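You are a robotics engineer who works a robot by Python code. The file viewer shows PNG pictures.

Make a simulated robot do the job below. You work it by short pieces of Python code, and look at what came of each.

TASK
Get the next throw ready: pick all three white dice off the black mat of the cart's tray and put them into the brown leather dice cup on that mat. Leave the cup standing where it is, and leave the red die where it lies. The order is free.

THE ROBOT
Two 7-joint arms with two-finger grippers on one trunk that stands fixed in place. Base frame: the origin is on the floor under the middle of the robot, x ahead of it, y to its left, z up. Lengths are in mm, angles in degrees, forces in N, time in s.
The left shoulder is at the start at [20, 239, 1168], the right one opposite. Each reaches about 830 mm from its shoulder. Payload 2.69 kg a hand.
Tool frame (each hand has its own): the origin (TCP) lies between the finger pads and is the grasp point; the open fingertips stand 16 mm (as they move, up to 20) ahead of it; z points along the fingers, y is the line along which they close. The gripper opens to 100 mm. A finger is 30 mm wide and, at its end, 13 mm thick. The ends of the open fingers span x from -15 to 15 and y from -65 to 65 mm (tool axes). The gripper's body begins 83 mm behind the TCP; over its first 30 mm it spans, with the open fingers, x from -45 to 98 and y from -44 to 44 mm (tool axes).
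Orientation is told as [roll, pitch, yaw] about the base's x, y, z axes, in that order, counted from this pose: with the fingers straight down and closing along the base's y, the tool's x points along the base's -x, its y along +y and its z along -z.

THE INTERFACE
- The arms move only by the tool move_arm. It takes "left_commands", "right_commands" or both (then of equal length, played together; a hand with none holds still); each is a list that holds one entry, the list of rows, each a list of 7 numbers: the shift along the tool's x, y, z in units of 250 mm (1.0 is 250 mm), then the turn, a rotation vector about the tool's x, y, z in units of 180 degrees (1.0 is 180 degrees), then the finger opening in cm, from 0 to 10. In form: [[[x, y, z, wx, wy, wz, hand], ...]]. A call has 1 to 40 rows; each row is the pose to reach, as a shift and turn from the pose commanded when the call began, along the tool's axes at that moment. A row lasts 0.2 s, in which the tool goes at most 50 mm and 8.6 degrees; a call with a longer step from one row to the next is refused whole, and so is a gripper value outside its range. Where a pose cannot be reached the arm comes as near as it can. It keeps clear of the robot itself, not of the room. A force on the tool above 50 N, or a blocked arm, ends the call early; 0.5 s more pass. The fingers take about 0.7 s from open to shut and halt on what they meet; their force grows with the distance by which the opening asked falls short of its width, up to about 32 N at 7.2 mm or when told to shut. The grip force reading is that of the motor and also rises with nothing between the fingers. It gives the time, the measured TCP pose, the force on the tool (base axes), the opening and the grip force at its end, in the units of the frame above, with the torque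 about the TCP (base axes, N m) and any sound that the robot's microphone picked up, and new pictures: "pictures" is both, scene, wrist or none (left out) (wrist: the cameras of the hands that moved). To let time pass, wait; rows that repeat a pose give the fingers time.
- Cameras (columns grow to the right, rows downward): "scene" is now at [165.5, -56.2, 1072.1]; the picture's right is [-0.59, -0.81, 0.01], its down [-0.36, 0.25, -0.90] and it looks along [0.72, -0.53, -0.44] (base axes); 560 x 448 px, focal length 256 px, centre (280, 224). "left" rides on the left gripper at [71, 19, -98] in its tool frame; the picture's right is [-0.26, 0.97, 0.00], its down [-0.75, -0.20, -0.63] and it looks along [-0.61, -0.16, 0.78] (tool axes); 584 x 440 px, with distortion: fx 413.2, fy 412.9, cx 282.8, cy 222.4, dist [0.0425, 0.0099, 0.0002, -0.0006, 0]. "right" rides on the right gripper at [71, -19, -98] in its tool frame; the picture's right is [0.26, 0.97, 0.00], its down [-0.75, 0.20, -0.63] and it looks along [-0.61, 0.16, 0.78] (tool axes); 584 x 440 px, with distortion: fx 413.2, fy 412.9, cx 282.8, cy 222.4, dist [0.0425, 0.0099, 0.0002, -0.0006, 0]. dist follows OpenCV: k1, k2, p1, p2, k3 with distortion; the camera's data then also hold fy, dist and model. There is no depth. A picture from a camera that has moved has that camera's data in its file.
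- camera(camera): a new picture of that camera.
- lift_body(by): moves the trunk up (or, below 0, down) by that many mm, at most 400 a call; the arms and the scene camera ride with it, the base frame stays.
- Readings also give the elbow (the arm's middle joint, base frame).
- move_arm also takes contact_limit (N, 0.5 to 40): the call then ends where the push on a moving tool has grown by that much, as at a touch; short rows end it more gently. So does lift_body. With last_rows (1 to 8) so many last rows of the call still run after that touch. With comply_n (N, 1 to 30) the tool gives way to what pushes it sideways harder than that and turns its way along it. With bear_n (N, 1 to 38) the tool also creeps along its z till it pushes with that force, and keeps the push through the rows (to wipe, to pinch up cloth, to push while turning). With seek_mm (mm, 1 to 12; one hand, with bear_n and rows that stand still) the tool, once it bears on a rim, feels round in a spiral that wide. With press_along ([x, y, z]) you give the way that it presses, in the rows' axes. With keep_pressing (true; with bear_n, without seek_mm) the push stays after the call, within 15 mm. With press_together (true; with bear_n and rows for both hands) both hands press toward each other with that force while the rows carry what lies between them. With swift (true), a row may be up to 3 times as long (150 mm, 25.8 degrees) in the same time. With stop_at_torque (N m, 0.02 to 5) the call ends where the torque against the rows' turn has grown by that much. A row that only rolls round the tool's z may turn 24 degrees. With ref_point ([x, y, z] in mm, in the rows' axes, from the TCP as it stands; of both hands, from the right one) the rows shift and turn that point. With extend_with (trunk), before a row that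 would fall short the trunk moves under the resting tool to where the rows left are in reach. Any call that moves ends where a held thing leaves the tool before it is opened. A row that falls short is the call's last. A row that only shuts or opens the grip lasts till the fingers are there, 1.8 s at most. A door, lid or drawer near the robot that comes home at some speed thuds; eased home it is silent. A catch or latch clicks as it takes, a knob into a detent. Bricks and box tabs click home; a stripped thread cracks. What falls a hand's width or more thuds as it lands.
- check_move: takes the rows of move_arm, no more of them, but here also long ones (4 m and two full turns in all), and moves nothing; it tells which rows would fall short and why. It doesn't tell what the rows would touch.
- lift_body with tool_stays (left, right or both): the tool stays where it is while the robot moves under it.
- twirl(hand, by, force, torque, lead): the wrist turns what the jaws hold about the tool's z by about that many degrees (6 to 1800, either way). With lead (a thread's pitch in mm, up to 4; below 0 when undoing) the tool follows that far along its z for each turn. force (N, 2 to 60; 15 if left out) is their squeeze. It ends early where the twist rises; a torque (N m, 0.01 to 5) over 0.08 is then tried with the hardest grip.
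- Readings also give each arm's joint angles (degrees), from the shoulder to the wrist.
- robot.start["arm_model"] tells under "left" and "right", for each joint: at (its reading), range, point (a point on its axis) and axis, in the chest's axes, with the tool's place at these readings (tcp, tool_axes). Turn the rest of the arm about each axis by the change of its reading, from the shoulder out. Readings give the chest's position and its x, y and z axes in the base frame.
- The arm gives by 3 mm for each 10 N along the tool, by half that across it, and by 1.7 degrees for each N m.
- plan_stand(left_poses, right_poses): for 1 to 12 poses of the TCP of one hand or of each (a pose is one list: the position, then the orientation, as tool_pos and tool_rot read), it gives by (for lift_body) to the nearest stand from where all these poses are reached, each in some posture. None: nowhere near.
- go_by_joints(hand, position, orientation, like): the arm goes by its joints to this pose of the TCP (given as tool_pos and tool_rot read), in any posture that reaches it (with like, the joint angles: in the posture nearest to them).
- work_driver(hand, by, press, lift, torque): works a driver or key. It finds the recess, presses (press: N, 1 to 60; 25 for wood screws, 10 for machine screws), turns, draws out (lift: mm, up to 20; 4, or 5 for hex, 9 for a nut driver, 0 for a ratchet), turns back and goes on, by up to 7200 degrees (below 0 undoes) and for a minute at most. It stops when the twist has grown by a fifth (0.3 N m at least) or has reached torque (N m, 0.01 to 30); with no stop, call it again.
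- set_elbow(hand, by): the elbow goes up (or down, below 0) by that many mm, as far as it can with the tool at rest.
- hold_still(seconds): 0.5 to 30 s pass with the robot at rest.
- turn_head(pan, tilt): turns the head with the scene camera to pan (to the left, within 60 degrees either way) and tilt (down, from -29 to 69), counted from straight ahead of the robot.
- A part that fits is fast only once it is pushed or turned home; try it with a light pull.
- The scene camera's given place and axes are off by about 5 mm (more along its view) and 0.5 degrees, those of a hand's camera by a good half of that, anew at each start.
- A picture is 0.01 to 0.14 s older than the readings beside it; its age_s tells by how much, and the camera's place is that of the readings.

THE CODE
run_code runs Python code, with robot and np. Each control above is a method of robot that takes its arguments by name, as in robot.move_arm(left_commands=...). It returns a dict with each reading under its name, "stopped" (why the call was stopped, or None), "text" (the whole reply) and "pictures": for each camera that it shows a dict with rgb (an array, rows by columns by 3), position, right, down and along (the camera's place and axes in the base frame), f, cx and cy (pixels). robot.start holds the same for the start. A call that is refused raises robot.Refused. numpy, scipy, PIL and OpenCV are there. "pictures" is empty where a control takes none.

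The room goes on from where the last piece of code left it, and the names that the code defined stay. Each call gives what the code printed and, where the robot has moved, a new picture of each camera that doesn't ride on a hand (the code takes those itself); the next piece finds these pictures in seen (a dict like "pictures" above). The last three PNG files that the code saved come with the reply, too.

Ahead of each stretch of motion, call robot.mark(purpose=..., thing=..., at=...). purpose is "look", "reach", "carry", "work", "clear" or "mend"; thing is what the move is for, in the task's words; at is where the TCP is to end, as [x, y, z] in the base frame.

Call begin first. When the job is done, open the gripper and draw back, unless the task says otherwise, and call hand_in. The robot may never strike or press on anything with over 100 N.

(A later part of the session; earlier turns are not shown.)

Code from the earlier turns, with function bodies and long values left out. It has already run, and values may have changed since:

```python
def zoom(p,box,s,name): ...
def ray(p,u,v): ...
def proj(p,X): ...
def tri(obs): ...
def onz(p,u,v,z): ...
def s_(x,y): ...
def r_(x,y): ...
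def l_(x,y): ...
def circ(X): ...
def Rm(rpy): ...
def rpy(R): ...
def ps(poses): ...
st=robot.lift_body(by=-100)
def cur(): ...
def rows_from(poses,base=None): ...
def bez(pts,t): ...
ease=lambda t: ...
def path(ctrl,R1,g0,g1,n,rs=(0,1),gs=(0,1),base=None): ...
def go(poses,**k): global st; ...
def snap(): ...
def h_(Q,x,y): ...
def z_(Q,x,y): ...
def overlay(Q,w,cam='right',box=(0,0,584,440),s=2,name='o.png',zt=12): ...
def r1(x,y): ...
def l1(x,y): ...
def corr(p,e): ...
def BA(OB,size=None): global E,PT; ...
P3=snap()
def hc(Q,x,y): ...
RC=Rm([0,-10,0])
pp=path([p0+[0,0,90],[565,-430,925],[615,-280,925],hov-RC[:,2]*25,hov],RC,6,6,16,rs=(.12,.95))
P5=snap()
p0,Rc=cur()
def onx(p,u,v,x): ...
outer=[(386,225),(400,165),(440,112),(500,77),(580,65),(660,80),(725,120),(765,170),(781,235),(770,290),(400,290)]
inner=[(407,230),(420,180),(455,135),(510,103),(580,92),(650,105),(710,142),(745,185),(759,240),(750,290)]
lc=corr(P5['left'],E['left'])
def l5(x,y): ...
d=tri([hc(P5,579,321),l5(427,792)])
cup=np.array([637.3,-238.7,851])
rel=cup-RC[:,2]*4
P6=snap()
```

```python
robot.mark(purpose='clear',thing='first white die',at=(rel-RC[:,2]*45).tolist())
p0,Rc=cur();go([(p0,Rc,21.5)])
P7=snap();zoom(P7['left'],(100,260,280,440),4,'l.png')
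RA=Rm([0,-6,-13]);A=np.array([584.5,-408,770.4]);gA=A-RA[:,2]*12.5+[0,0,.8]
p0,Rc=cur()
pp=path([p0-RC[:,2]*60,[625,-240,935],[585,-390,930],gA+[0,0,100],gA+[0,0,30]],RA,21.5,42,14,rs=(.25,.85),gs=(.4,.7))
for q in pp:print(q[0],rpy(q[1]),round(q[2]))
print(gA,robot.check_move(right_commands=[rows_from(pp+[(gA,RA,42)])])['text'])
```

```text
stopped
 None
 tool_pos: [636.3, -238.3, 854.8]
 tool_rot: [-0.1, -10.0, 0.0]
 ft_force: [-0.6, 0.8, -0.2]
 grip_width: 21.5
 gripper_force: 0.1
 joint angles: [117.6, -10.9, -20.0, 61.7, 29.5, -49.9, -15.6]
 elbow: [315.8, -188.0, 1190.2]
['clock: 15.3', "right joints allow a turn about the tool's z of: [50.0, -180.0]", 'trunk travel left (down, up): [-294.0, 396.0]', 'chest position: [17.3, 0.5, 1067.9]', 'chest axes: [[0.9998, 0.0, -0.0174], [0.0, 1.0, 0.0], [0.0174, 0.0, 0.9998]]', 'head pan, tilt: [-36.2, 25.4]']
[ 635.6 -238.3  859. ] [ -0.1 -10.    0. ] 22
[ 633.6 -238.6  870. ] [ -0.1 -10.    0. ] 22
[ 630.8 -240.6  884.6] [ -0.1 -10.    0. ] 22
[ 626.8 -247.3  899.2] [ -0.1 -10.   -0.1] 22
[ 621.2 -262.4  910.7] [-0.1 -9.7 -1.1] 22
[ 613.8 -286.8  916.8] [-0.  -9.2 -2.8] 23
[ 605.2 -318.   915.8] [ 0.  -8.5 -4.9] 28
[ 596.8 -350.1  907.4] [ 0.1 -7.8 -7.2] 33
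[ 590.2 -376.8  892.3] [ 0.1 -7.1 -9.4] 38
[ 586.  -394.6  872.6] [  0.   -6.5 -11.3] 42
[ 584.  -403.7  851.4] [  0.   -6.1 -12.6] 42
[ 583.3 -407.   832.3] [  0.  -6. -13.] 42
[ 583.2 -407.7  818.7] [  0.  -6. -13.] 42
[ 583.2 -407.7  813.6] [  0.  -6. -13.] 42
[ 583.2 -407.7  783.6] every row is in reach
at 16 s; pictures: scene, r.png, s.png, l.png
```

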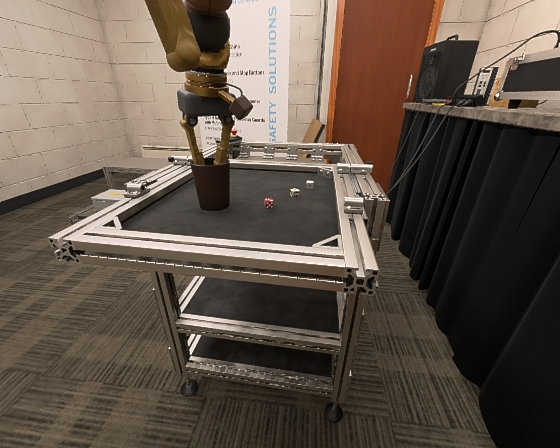

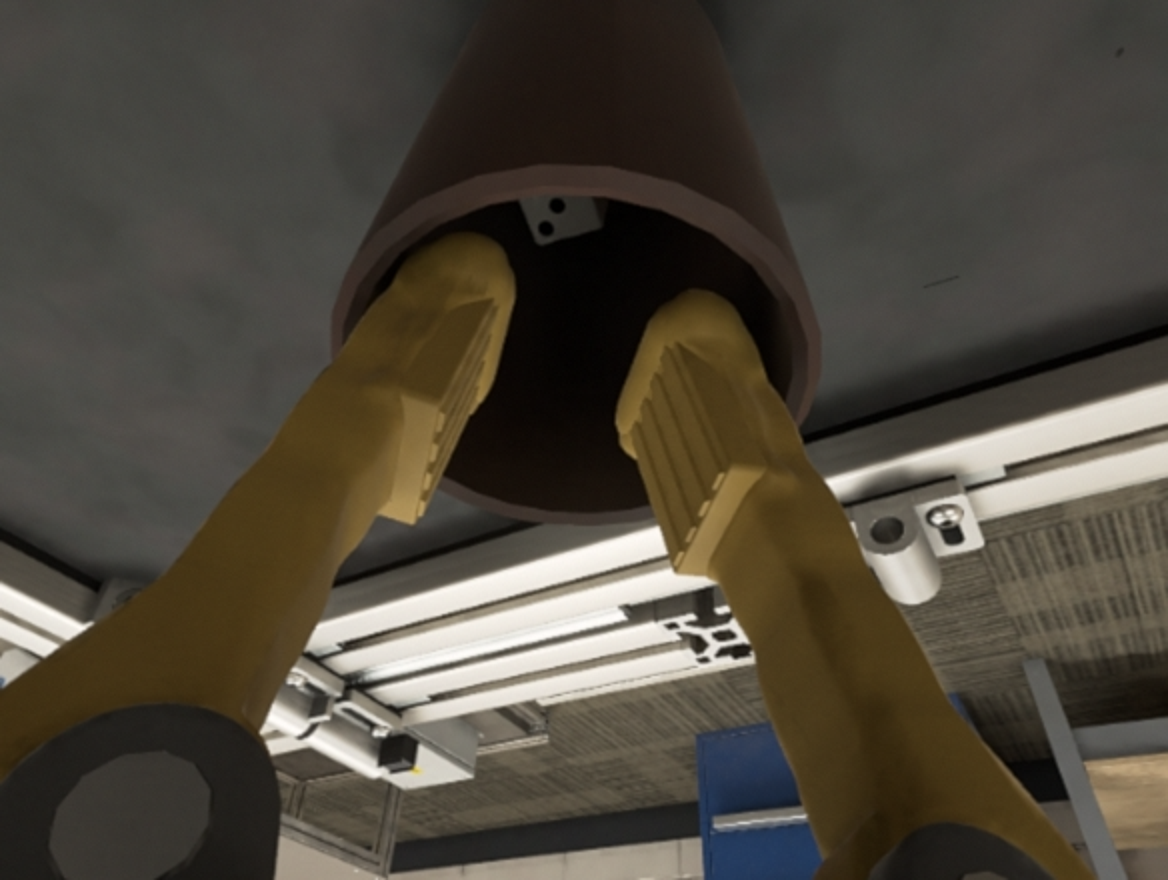

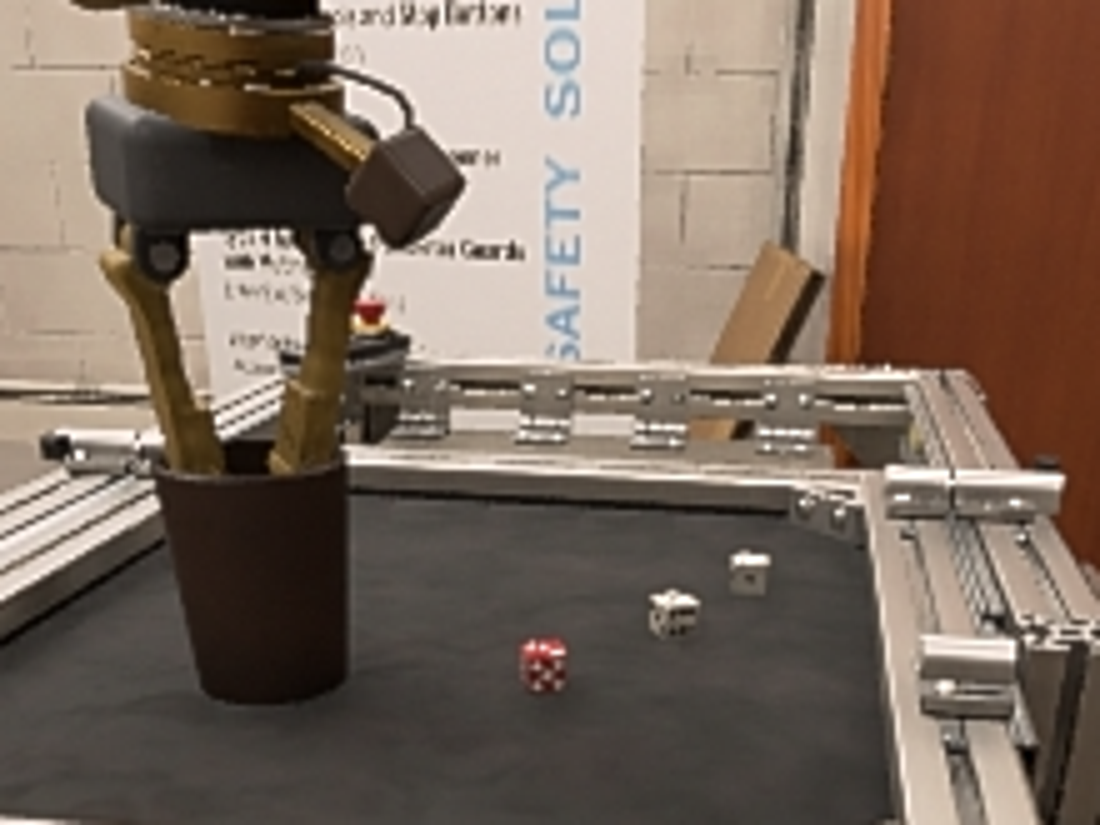

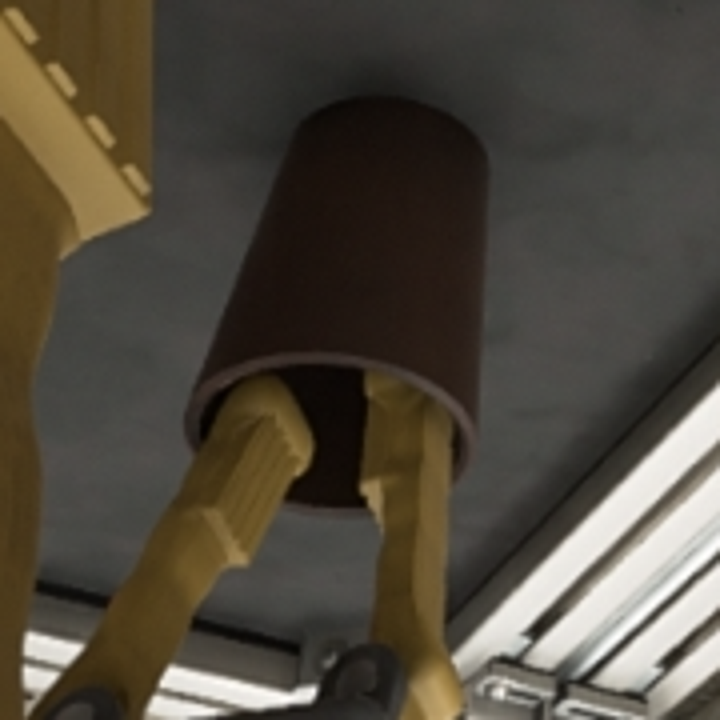

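```python
P7=snap()
```

```text
at 16 s; pictures: r.png, s.png
```

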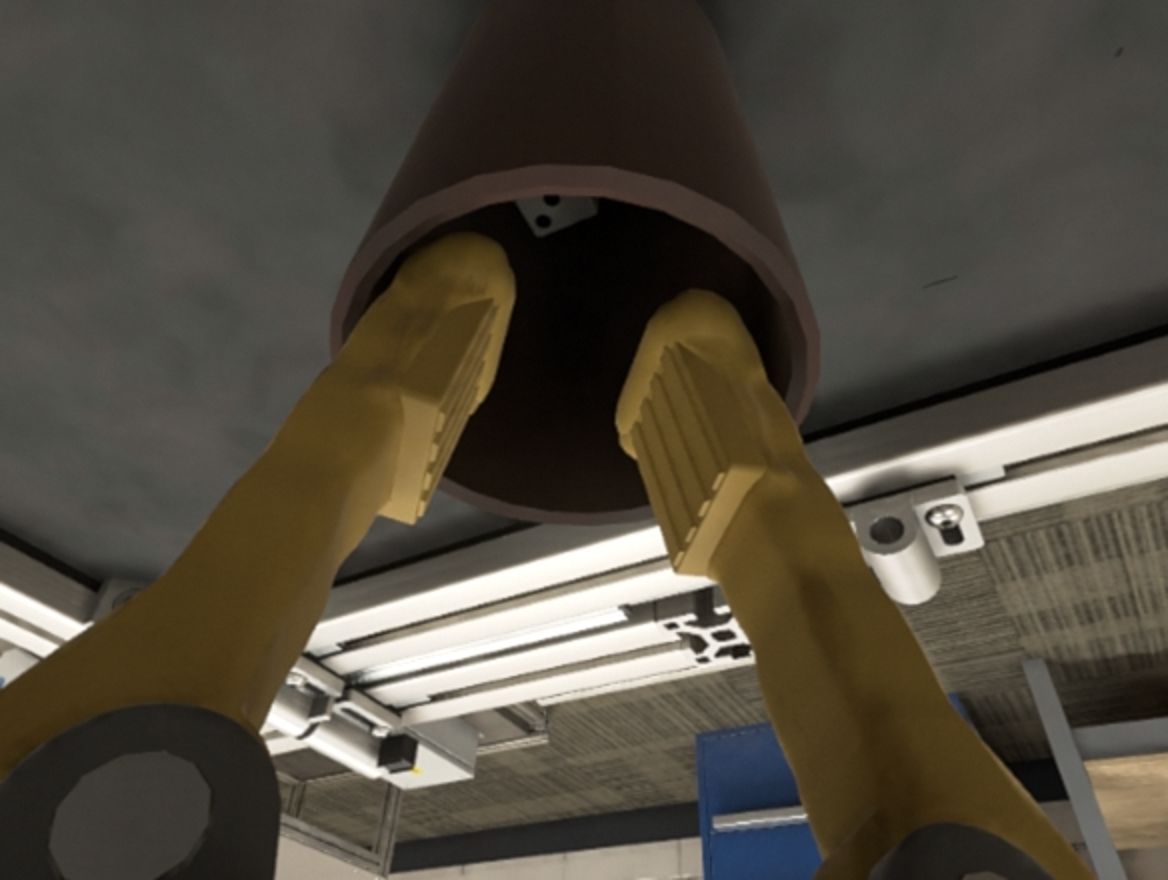

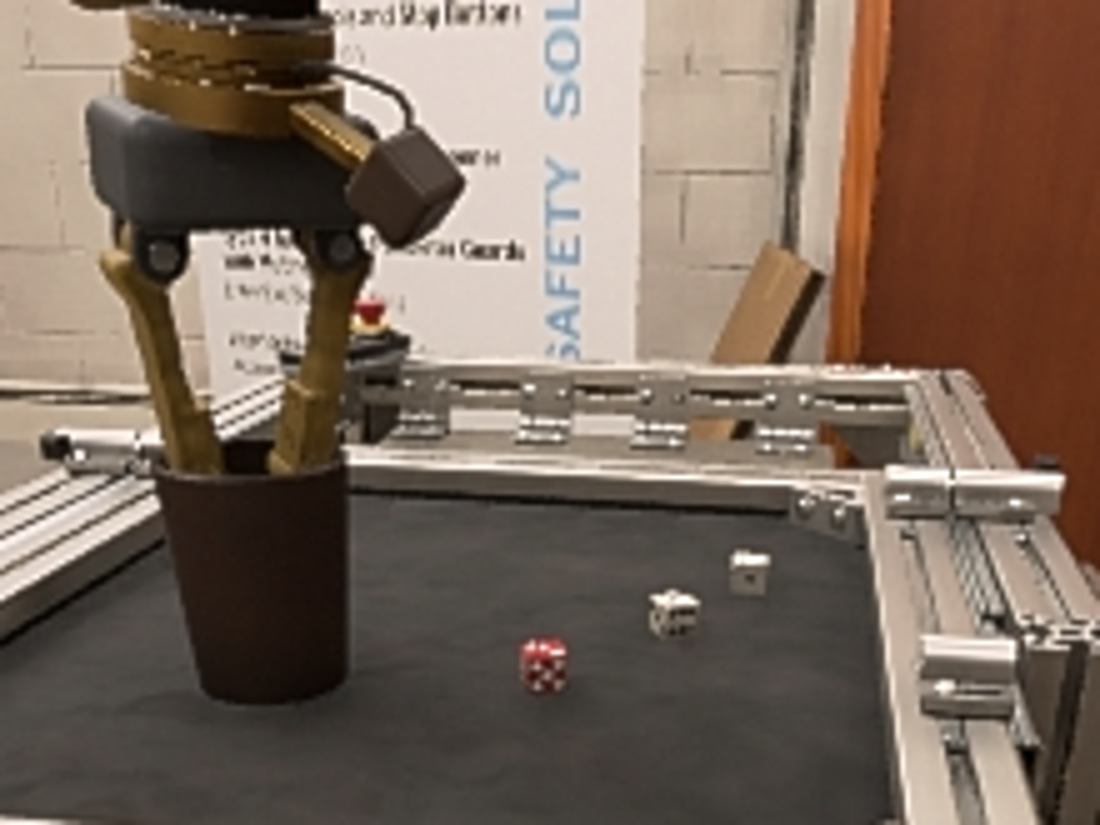

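```python
robot.mark(purpose='reach',thing='second white die',at=gA.tolist())
p0,Rc=cur()
pp=path([p0-RC[:,2]*65,[625,-240,940],[585,-395,930],gA+[0,0,100],gA],RA,21.5,42,16,rs=(.25,.8),gs=(.38,.65))
go(pp)
P8=snap();p0,Rc=cur()
print(proj(corr(P8['right'],E['right']),PT['A'])*2+1)
```

```text
stopped
 None
 tool_pos: [585.2, -407.5, 783.9]
 tool_rot: [0.4, -5.9, -12.9]
 ft_force: [-0.3, 0.0, -0.3]
 grip_width: 42.8
 gripper_force: 0.1
 joint angles: [111.6, 5.4, -25.2, 64.3, 31.2, -45.9, -21.8]
 elbow: [328.9, -280.6, 1159.1]
['clock: 19.2', "right joints allow a turn about the tool's z of: [200.0, -190.0]", 'trunk travel left (down, up): [-294.0, 396.0]', 'chest position: [18.7, -0.0, 1067.3]', 'chest axes: [[0.9998, 0.0, -0.0174], [0.0, 1.0, 0.0], [0.0174, 0.0, 0.9998]]', 'head pan, tilt: [-36.2, 25.4]']
[[571.  374.2]]
at 19 s; pictures: scene, r.png, s.png
```

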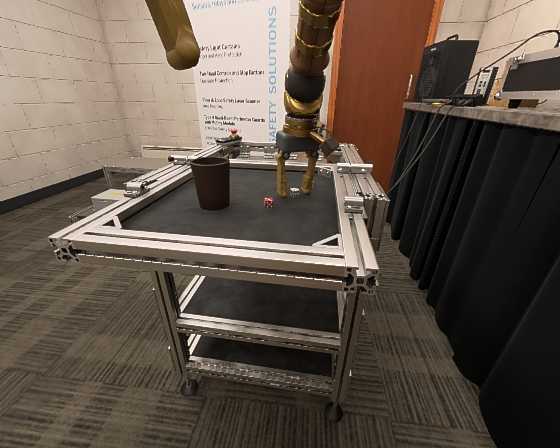

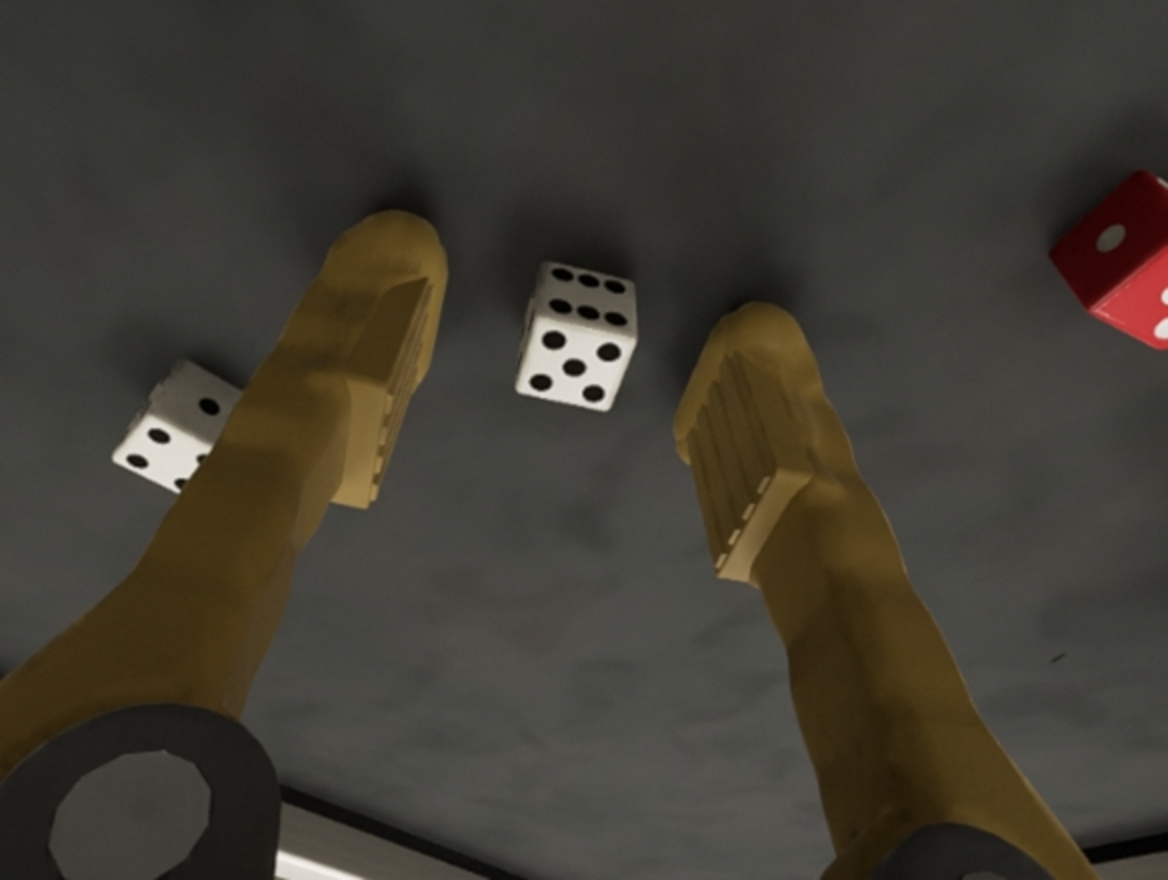

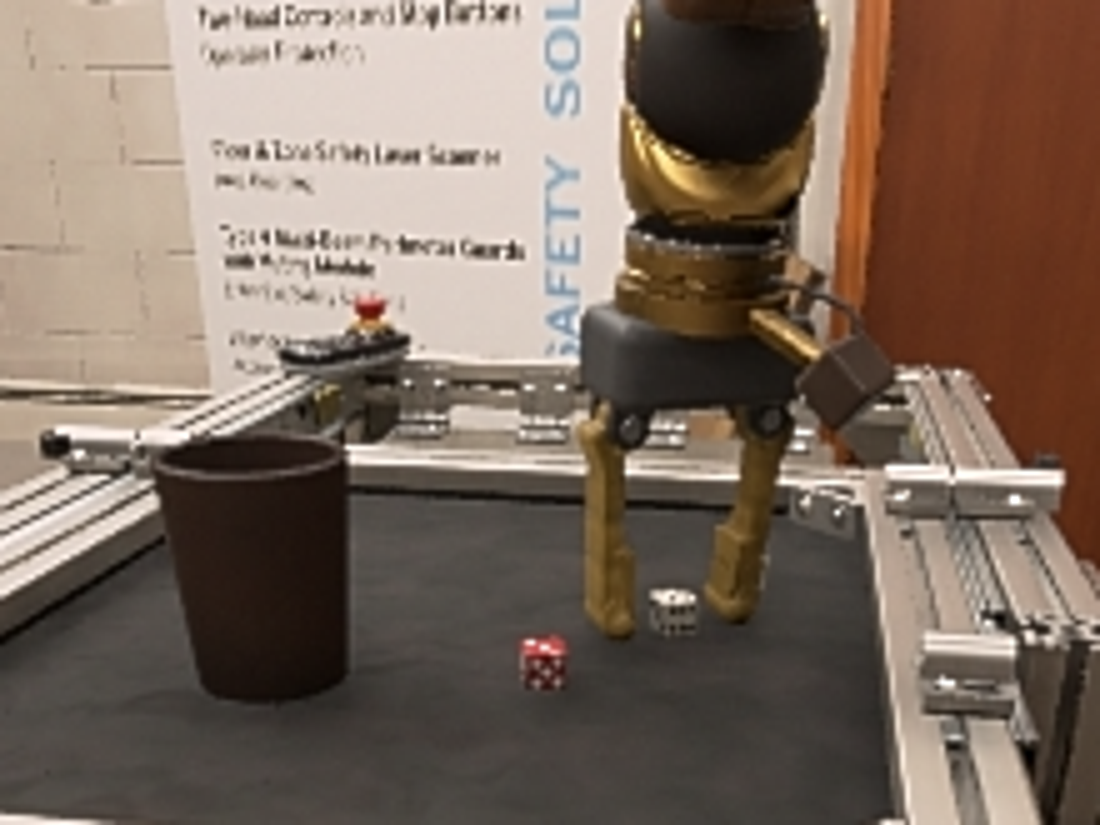

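```python
p0,Rc=cur();go([(p0,Rc,6)])
if 13<st['right_grip_width']<18:
    robot.mark(purpose='carry',thing='second white die',at=rel.tolist())
    p0,Rc=cur();hov=rel-RC[:,2]*30
    go(path([p0+[0,0,90],[586,-400,925],[620,-265,925],hov-RC[:,2]*30,hov],RC,6,6,14,rs=(.15,.85)))
P9=snap();zoom(P9['left'],(100,260,280,440),4,'l.png')
```

```text
stopped
 None
 tool_pos: [585.8, -408.7, 784.2]
 tool_rot: [0.2, -5.8, -12.9]
 ft_force: [0.7, 0.4, -0.1]
 grip_width: 16.1
 gripper_force: 28.6
 joint angles: [111.4, 5.5, -25.2, 64.0, 31.1, -46.1, -21.8]
 elbow: [328.9, -282.6, 1159.7]
['clock: 20.0', "right joints allow a turn about the tool's z of: [200.0, -190.0]", 'trunk travel left (down, up): [-294.0, 396.0]', 'chest position: [18.7, -0.0, 1067.3]', 'chest axes: [[0.9998, 0.0, -0.0174], [0.0, 1.0, 0.0001], [0.0174, -0.0001, 0.9998]]', 'head pan, tilt: [-36.2, 25.4]']
stopped
 None
 tool_pos: [629.6, -238.1, 884.4]
 tool_rot: [0.1, -10.2, -0.2]
 ft_force: [0.1, -0.6, 0.4]
 grip_width: 16.1
 gripper_force: 28.6
 joint angles: [121.7, -11.9, -20.7, 64.7, 30.8, -51.6, -16.7]
 elbow: [304.3, -185.6, 1211.2]
['clock: 23.2', "right joints allow a turn about the tool's z of: [40.0, -190.0]", 'trunk travel left (down, up): [-294.0, 396.0]', 'chest position: [18.1, -0.8, 1067.7]', 'chest axes: [[0.9998, 0.0, -0.0174], [0.0, 1.0, 0.0001], [0.0174, -0.0001, 0.9998]]', 'head pan, tilt: [-36.2, 25.4]']
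at 23 s; pictures: scene, r.png, s.png, l.png
```

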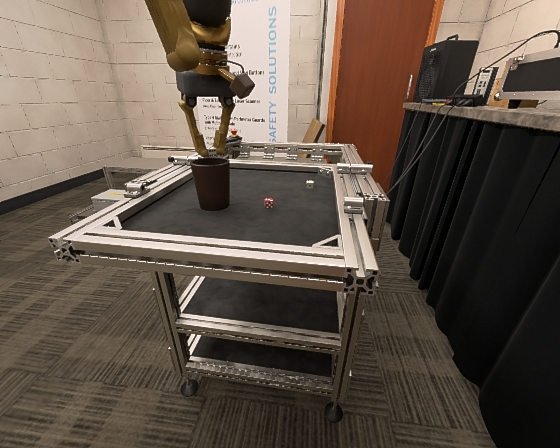

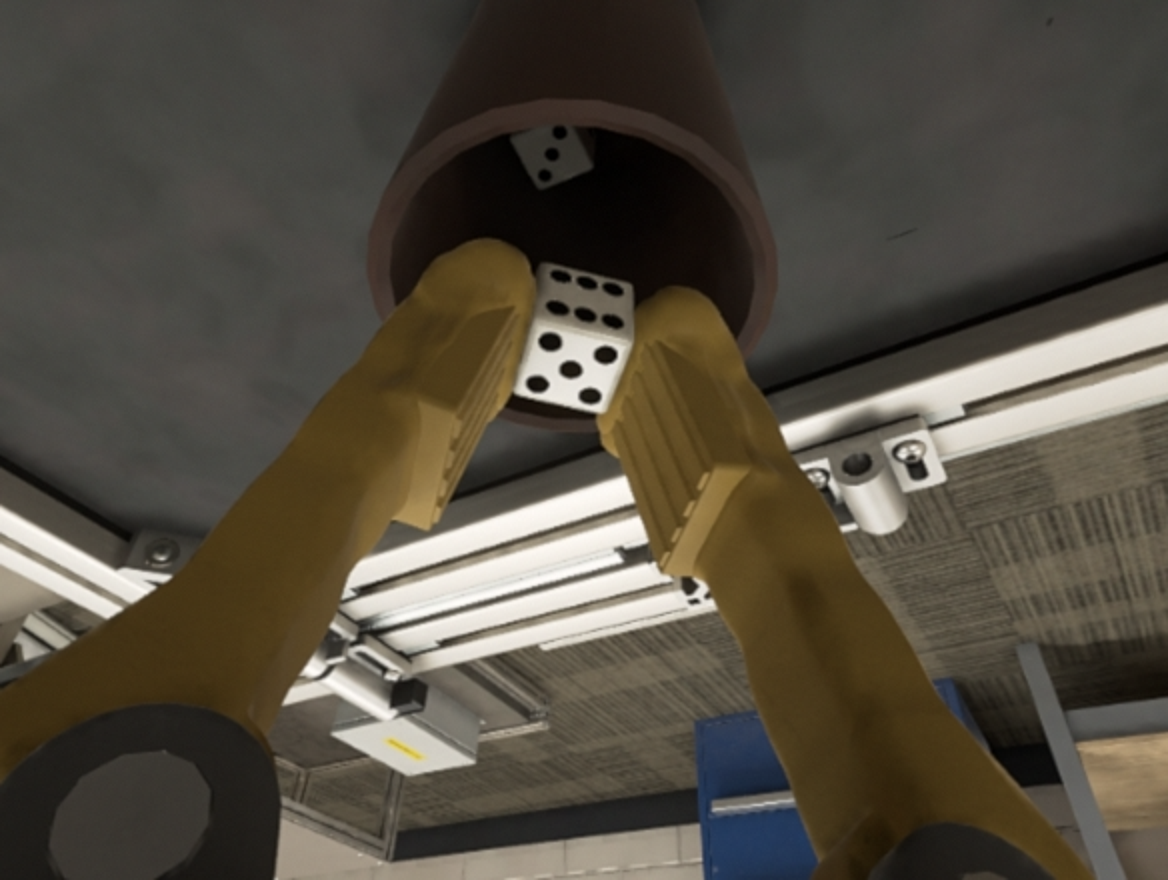

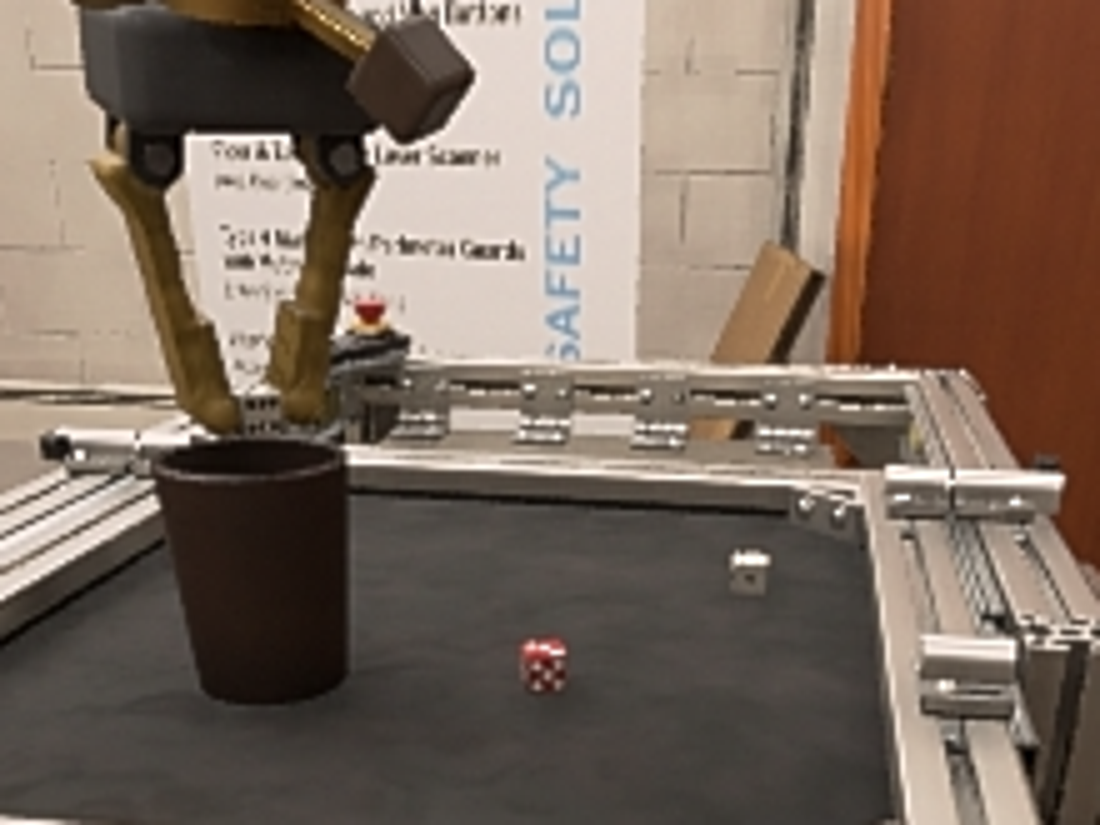

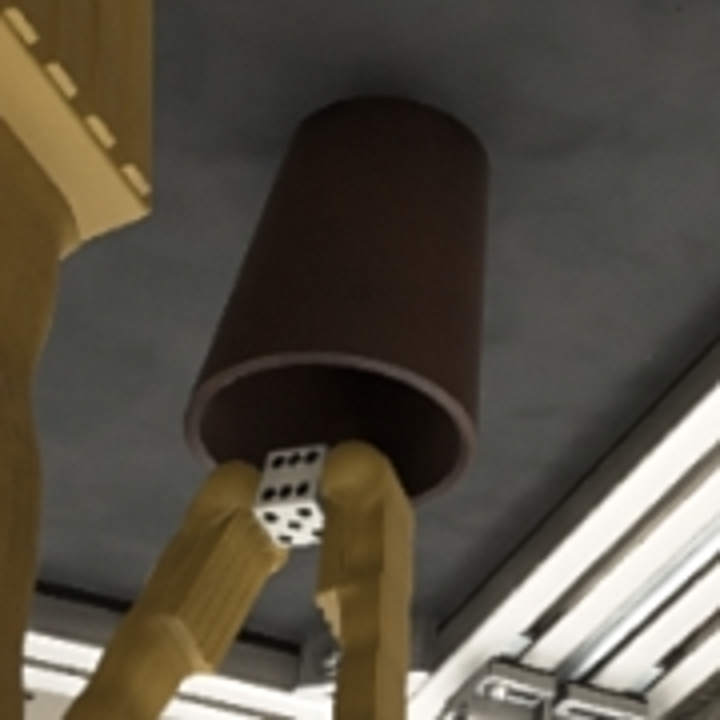

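```python
rel=np.array([636.2,-238.8,854.8])
go(path([rel],RC,6,6,4)+[(rel,RC,21.5)])
P10=snap()
RD=Rm([0,-14,-41]);C=np.array([609.3,-477.5,770.4]);gC=C-RD[:,2]*12.5+[0,0,2]+RD[:,0]*np.array([1,1,0])*1.5
p0,Rc=cur()
pp=path([p0-RC[:,2]*70,[622,-240,945],[605,-455,930],gC+[0,0,100],gC+[0,0,8]],RD,21.5,42,17,rs=(.22,.82),gs=(.36,.65))
for q in pp:print(q[0],rpy(q[1]),round(q[2]))
print(gC,robot.check_move(right_commands=[rows_from(pp+[(gC,RD,42)])])['text'])
# rail's inner edge against die C
a,b=onz(*hc(P3,640,0),785),onz(*hc(P3,1168,452),785);n=np.cross(b-a,[0,0,1]);n/=np.linalg.norm(n);print(a,b,'rail distance',(C-a)@n)
```

```text
stopped
 None
 tool_pos: [636.9, -239.1, 854.7]
 tool_rot: [-0.1, -9.7, -0.2]
 ft_force: [0.5, 0.3, 0.4]
 grip_width: 21.5
 gripper_force: 0.0
 joint angles: [117.4, -11.2, -20.7, 61.7, 30.4, -50.2, -15.9]
 elbow: [313.6, -186.9, 1188.7]
['clock: 24.4', "right joints allow a turn about the tool's z of: [50.0, -190.0]", 'trunk travel left (down, up): [-294.0, 396.0]', 'chest position: [18.1, -0.8, 1067.7]', 'chest axes: [[0.9998, 0.0, -0.0174], [0.0, 1.0, 0.0], [0.0174, 0.0, 0.9998]]', 'head pan, tilt: [-36.2, 25.4]']
[ 636.3 -239.1  858.1] [-0.1 -9.7 -0.2] 22
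[ 634.7 -239.2  867.2] [-0.1 -9.7 -0.2] 22
[ 632.4 -240.2  879.9] [-0.1 -9.7 -0.2] 22
[ 629.7 -244.   893.9] [-0.1 -9.7 -0.3] 22
[ 626.7 -253.4  906.9] [-0.2 -9.9 -1.9] 22
[ 623.4 -271.1  916.8] [ -0.3 -10.2  -5.3] 22
[ 619.8 -298.   922.1] [ -0.4 -10.7 -10. ] 25
[ 616.3 -332.3  922.1] [ -0.4 -11.3 -15.5] 29
[ 612.9 -369.9  916.3] [ -0.4 -12.  -21.5] 33
[ 610.1 -405.6  905.1] [ -0.4 -12.6 -27.4] 38
[ 608.1 -434.8  889. ] [ -0.3 -13.2 -32.7] 42
[ 606.8 -455.1  869.5] [ -0.1 -13.6 -37.1] 42
[ 606.2 -467.   848.2] [ -0.  -13.9 -40. ] 42
[ 606.  -472.4  827.4] [  0. -14. -41.] 42
[ 605.9 -474.2  809.5] [  0. -14. -41.] 42
[ 605.9 -474.5  797.1] [  0. -14. -41.] 42
[ 605.9 -474.6  792.5] [  0. -14. -41.] 42
[ 605.9 -474.6  784.5] every row is in reach
[ 545.7 -496.3  785. ] [ 472.  -422.3  785. ] rail distance 58.31845353517639
at 25 s; pictures: scene, r.png, s.png
```

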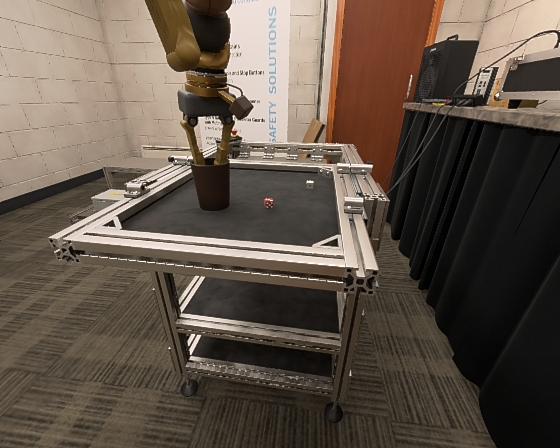

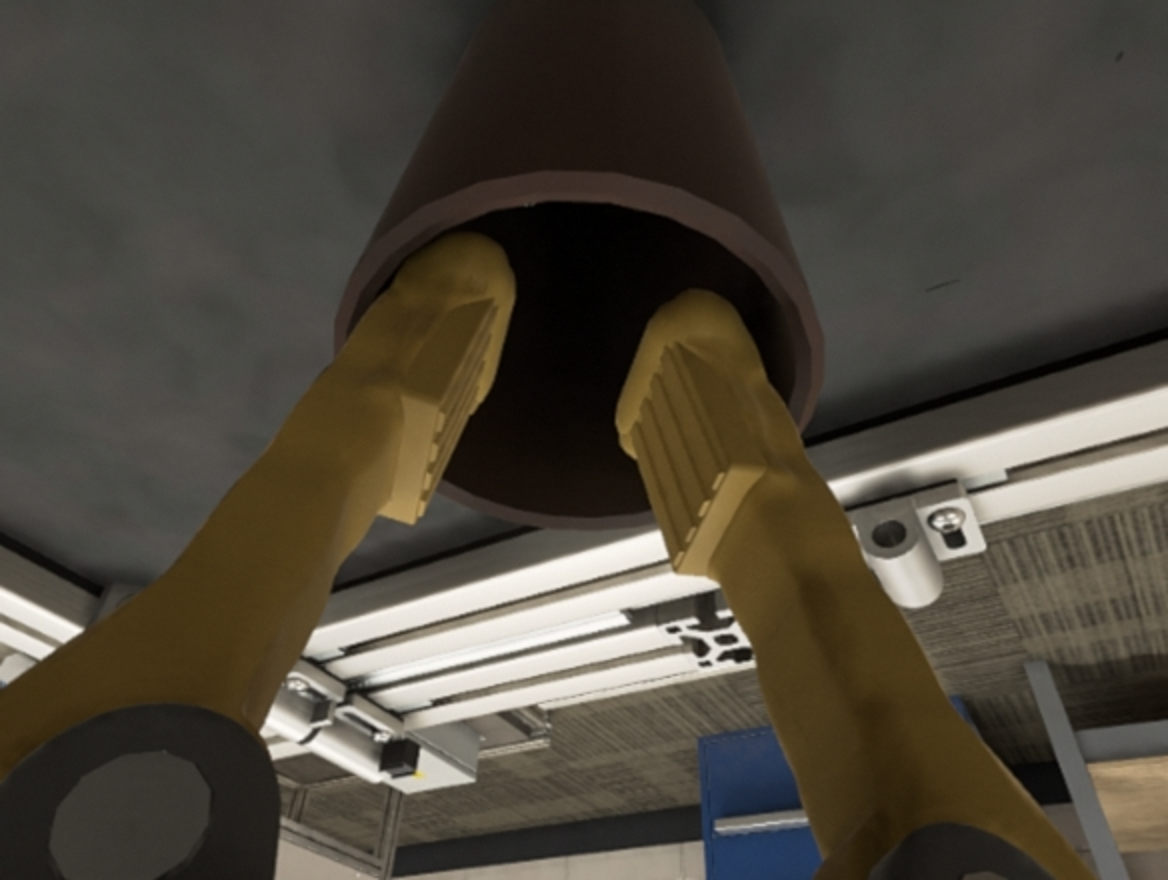

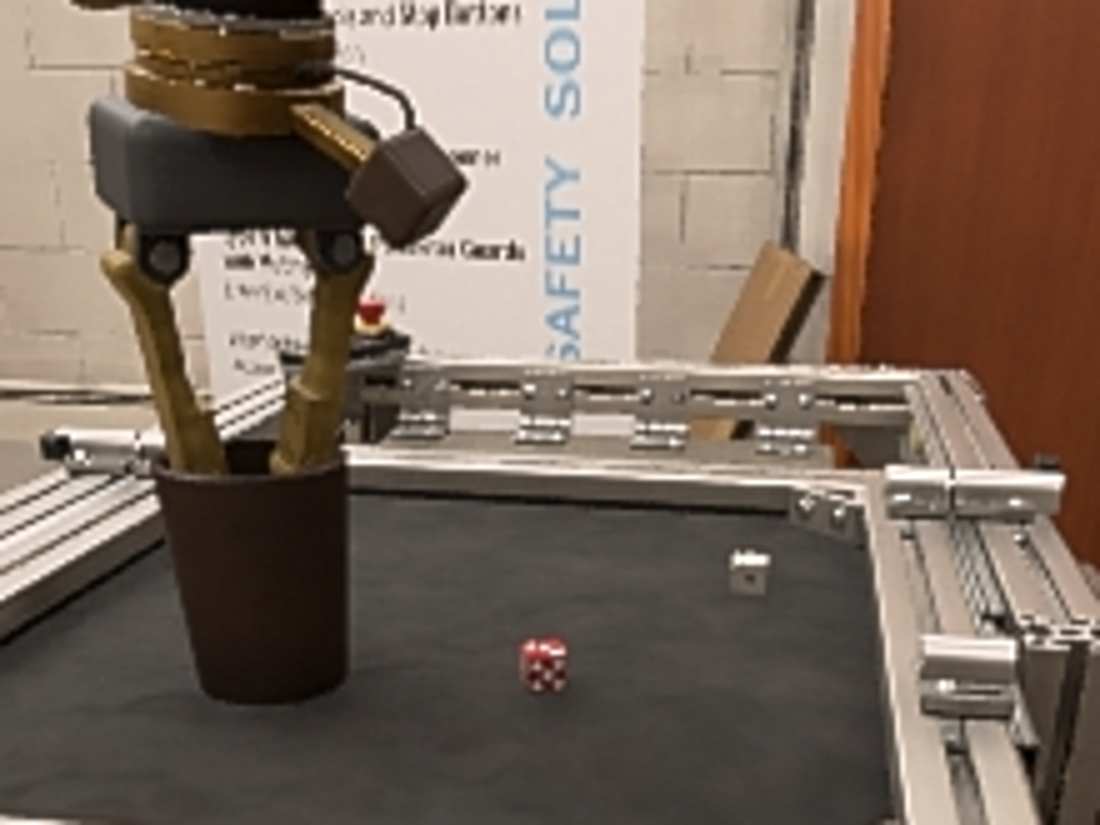

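```python
robot.mark(purpose='reach',thing='third white die',at=gC.tolist())
p0,Rc=cur()
go(path([p0-RC[:,2]*70,[622,-240,945],[605,-455,930],gC+[0,0,105],gC+[0,0,7]],RD,21.5,38,17,rs=(.22,.82),gs=(.36,.6)))
go([(gC+[0,0,3],RD,38),(gC,RD,38)],contact_limit=4)
P11=snap()
```

```text
stopped
 None
 tool_pos: [606.8, -474.1, 791.5]
 tool_rot: [0.2, -14.0, -40.6]
 ft_force: [-0.3, -0.1, -0.6]
 grip_width: 36.6
 gripper_force: 0.2
 joint angles: [107.4, 7.6, -31.8, 56.9, 33.6, -42.8, 3.6]
 elbow: [331.5, -298.4, 1140.1]
['clock: 28.7', "right joints allow a turn about the tool's z of: [170.0, -210.0]", 'trunk travel left (down, up): [-294.0, 396.0]', 'chest position: [18.1, -0.8, 1067.3]', 'chest axes: [[0.9998, 0.0, -0.0174], [0.0, 1.0, 0.0001], [0.0174, -0.0001, 0.9998]]', 'head pan, tilt: [-36.2, 25.4]']
stopped
 None
 tool_pos: [606.4, -475.4, 783.2]
 tool_rot: [0.0, -13.9, -40.9]
 ft_force: [0.2, -0.2, -0.5]
 grip_width: 36.6
 gripper_force: 0.1
 joint angles: [106.4, 7.6, -31.8, 56.3, 33.6, -42.7, 4.3]
 elbow: [334.7, -294.6, 1134.2]
['clock: 29.6', "right joints allow a turn about the tool's z of: [170.0, -210.0]", 'trunk travel left (down, up): [-294.0, 396.0]', 'chest position: [18.1, -0.8, 1067.3]', 'chest axes: [[0.9998, 0.0, -0.0174], [0.0, 1.0, 0.0001], [0.0174, -0.0001, 0.9998]]', 'head pan, tilt: [-36.2, 25.4]']
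at 30 s; pictures: scene, r.png, s.png
```

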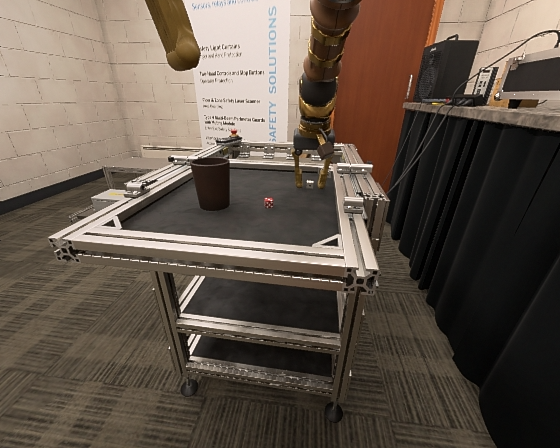

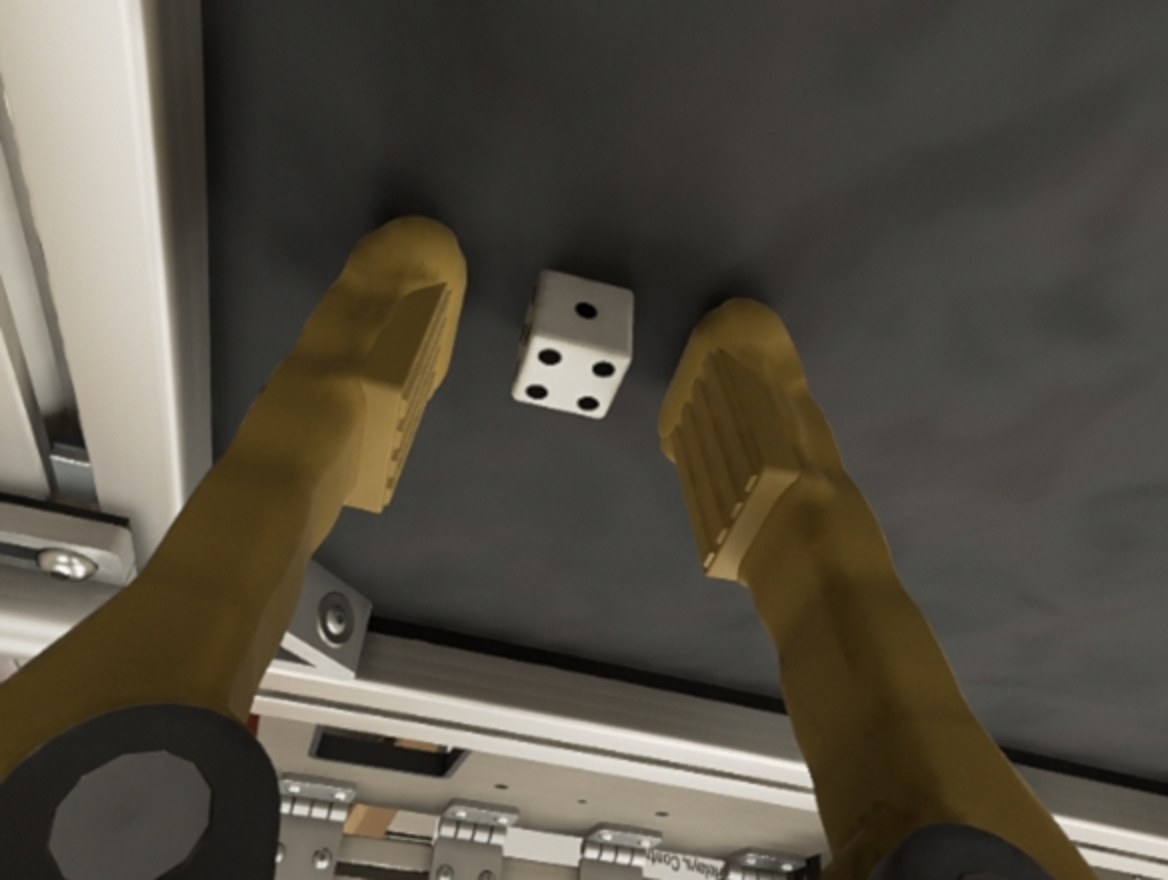

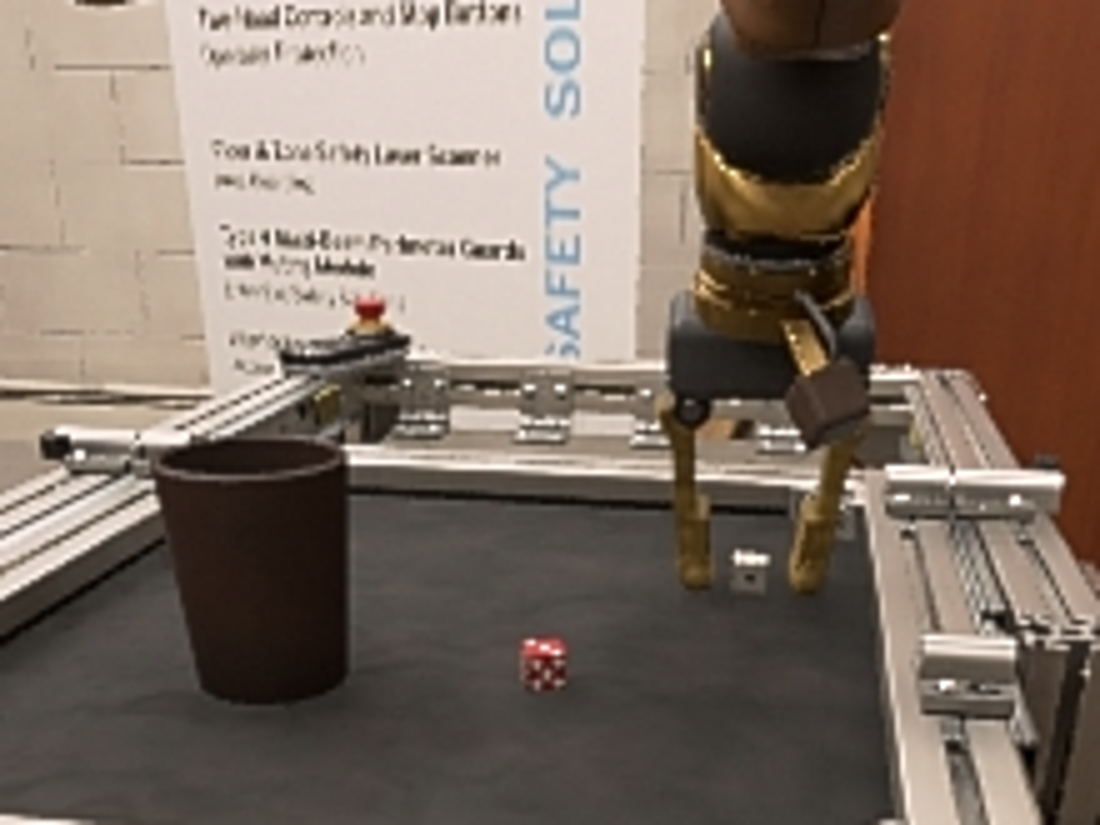

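```python
p0,Rc=cur();go([(p0,Rc,6)])
if 13<st['right_grip_width']<18:
    robot.mark(purpose='carry',thing='third white die',at=rel.tolist())
    p0,Rc=cur();hov=rel-RC[:,2]*30
    go(path([p0+[0,0,90],[605,-460,925],[620,-270,925],hov-RC[:,2]*30,hov],RC,6,6,16,rs=(.15,.85)))
P12=snap();zoom(P12['left'],(100,260,280,440),4,'l.png')
```

```text
stopped
 None
 tool_pos: [607.0, -475.9, 784.5]
 tool_rot: [-0.1, -14.3, -41.4]
 ft_force: [-0.6, -1.7, 0.2]
 grip_width: 16.0
 gripper_force: 27.6
 joint angles: [106.5, 7.4, -31.9, 56.8, 33.7, -42.0, 4.7]
 elbow: [333.8, -295.0, 1134.9]
['clock: 30.3', "right joints allow a turn about the tool's z of: [170.0, -210.0]", 'trunk travel left (down, up): [-294.0, 396.0]', 'chest position: [18.1, -0.8, 1067.3]', 'chest axes: [[0.9998, 0.0, -0.0174], [0.0, 1.0, 0.0001], [0.0174, -0.0001, 0.9998]]', 'head pan, tilt: [-36.2, 25.4]']
stopped
 None
 tool_pos: [629.3, -239.5, 885.0]
 tool_rot: [0.0, -9.9, 0.2]
 ft_force: [-0.1, -0.7, -0.4]
 grip_width: 16.0
 gripper_force: 27.9
 joint angles: [121.9, -12.0, -20.5, 64.9, 30.4, -51.7, -16.6]
 elbow: [303.2, -181.2, 1212.0]
['clock: 33.8', "right joints allow a turn about the tool's z of: [40.0, -190.0]", 'trunk travel left (down, up): [-294.0, 396.0]', 'chest position: [18.1, -0.8, 1067.7]', 'chest axes: [[0.9998, 0.0, -0.0174], [0.0, 1.0, 0.0], [0.0174, 0.0, 0.9998]]', 'head pan, tilt: [-36.2, 25.4]']
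at 34 s; pictures: scene, r.png, s.png, l.png
```

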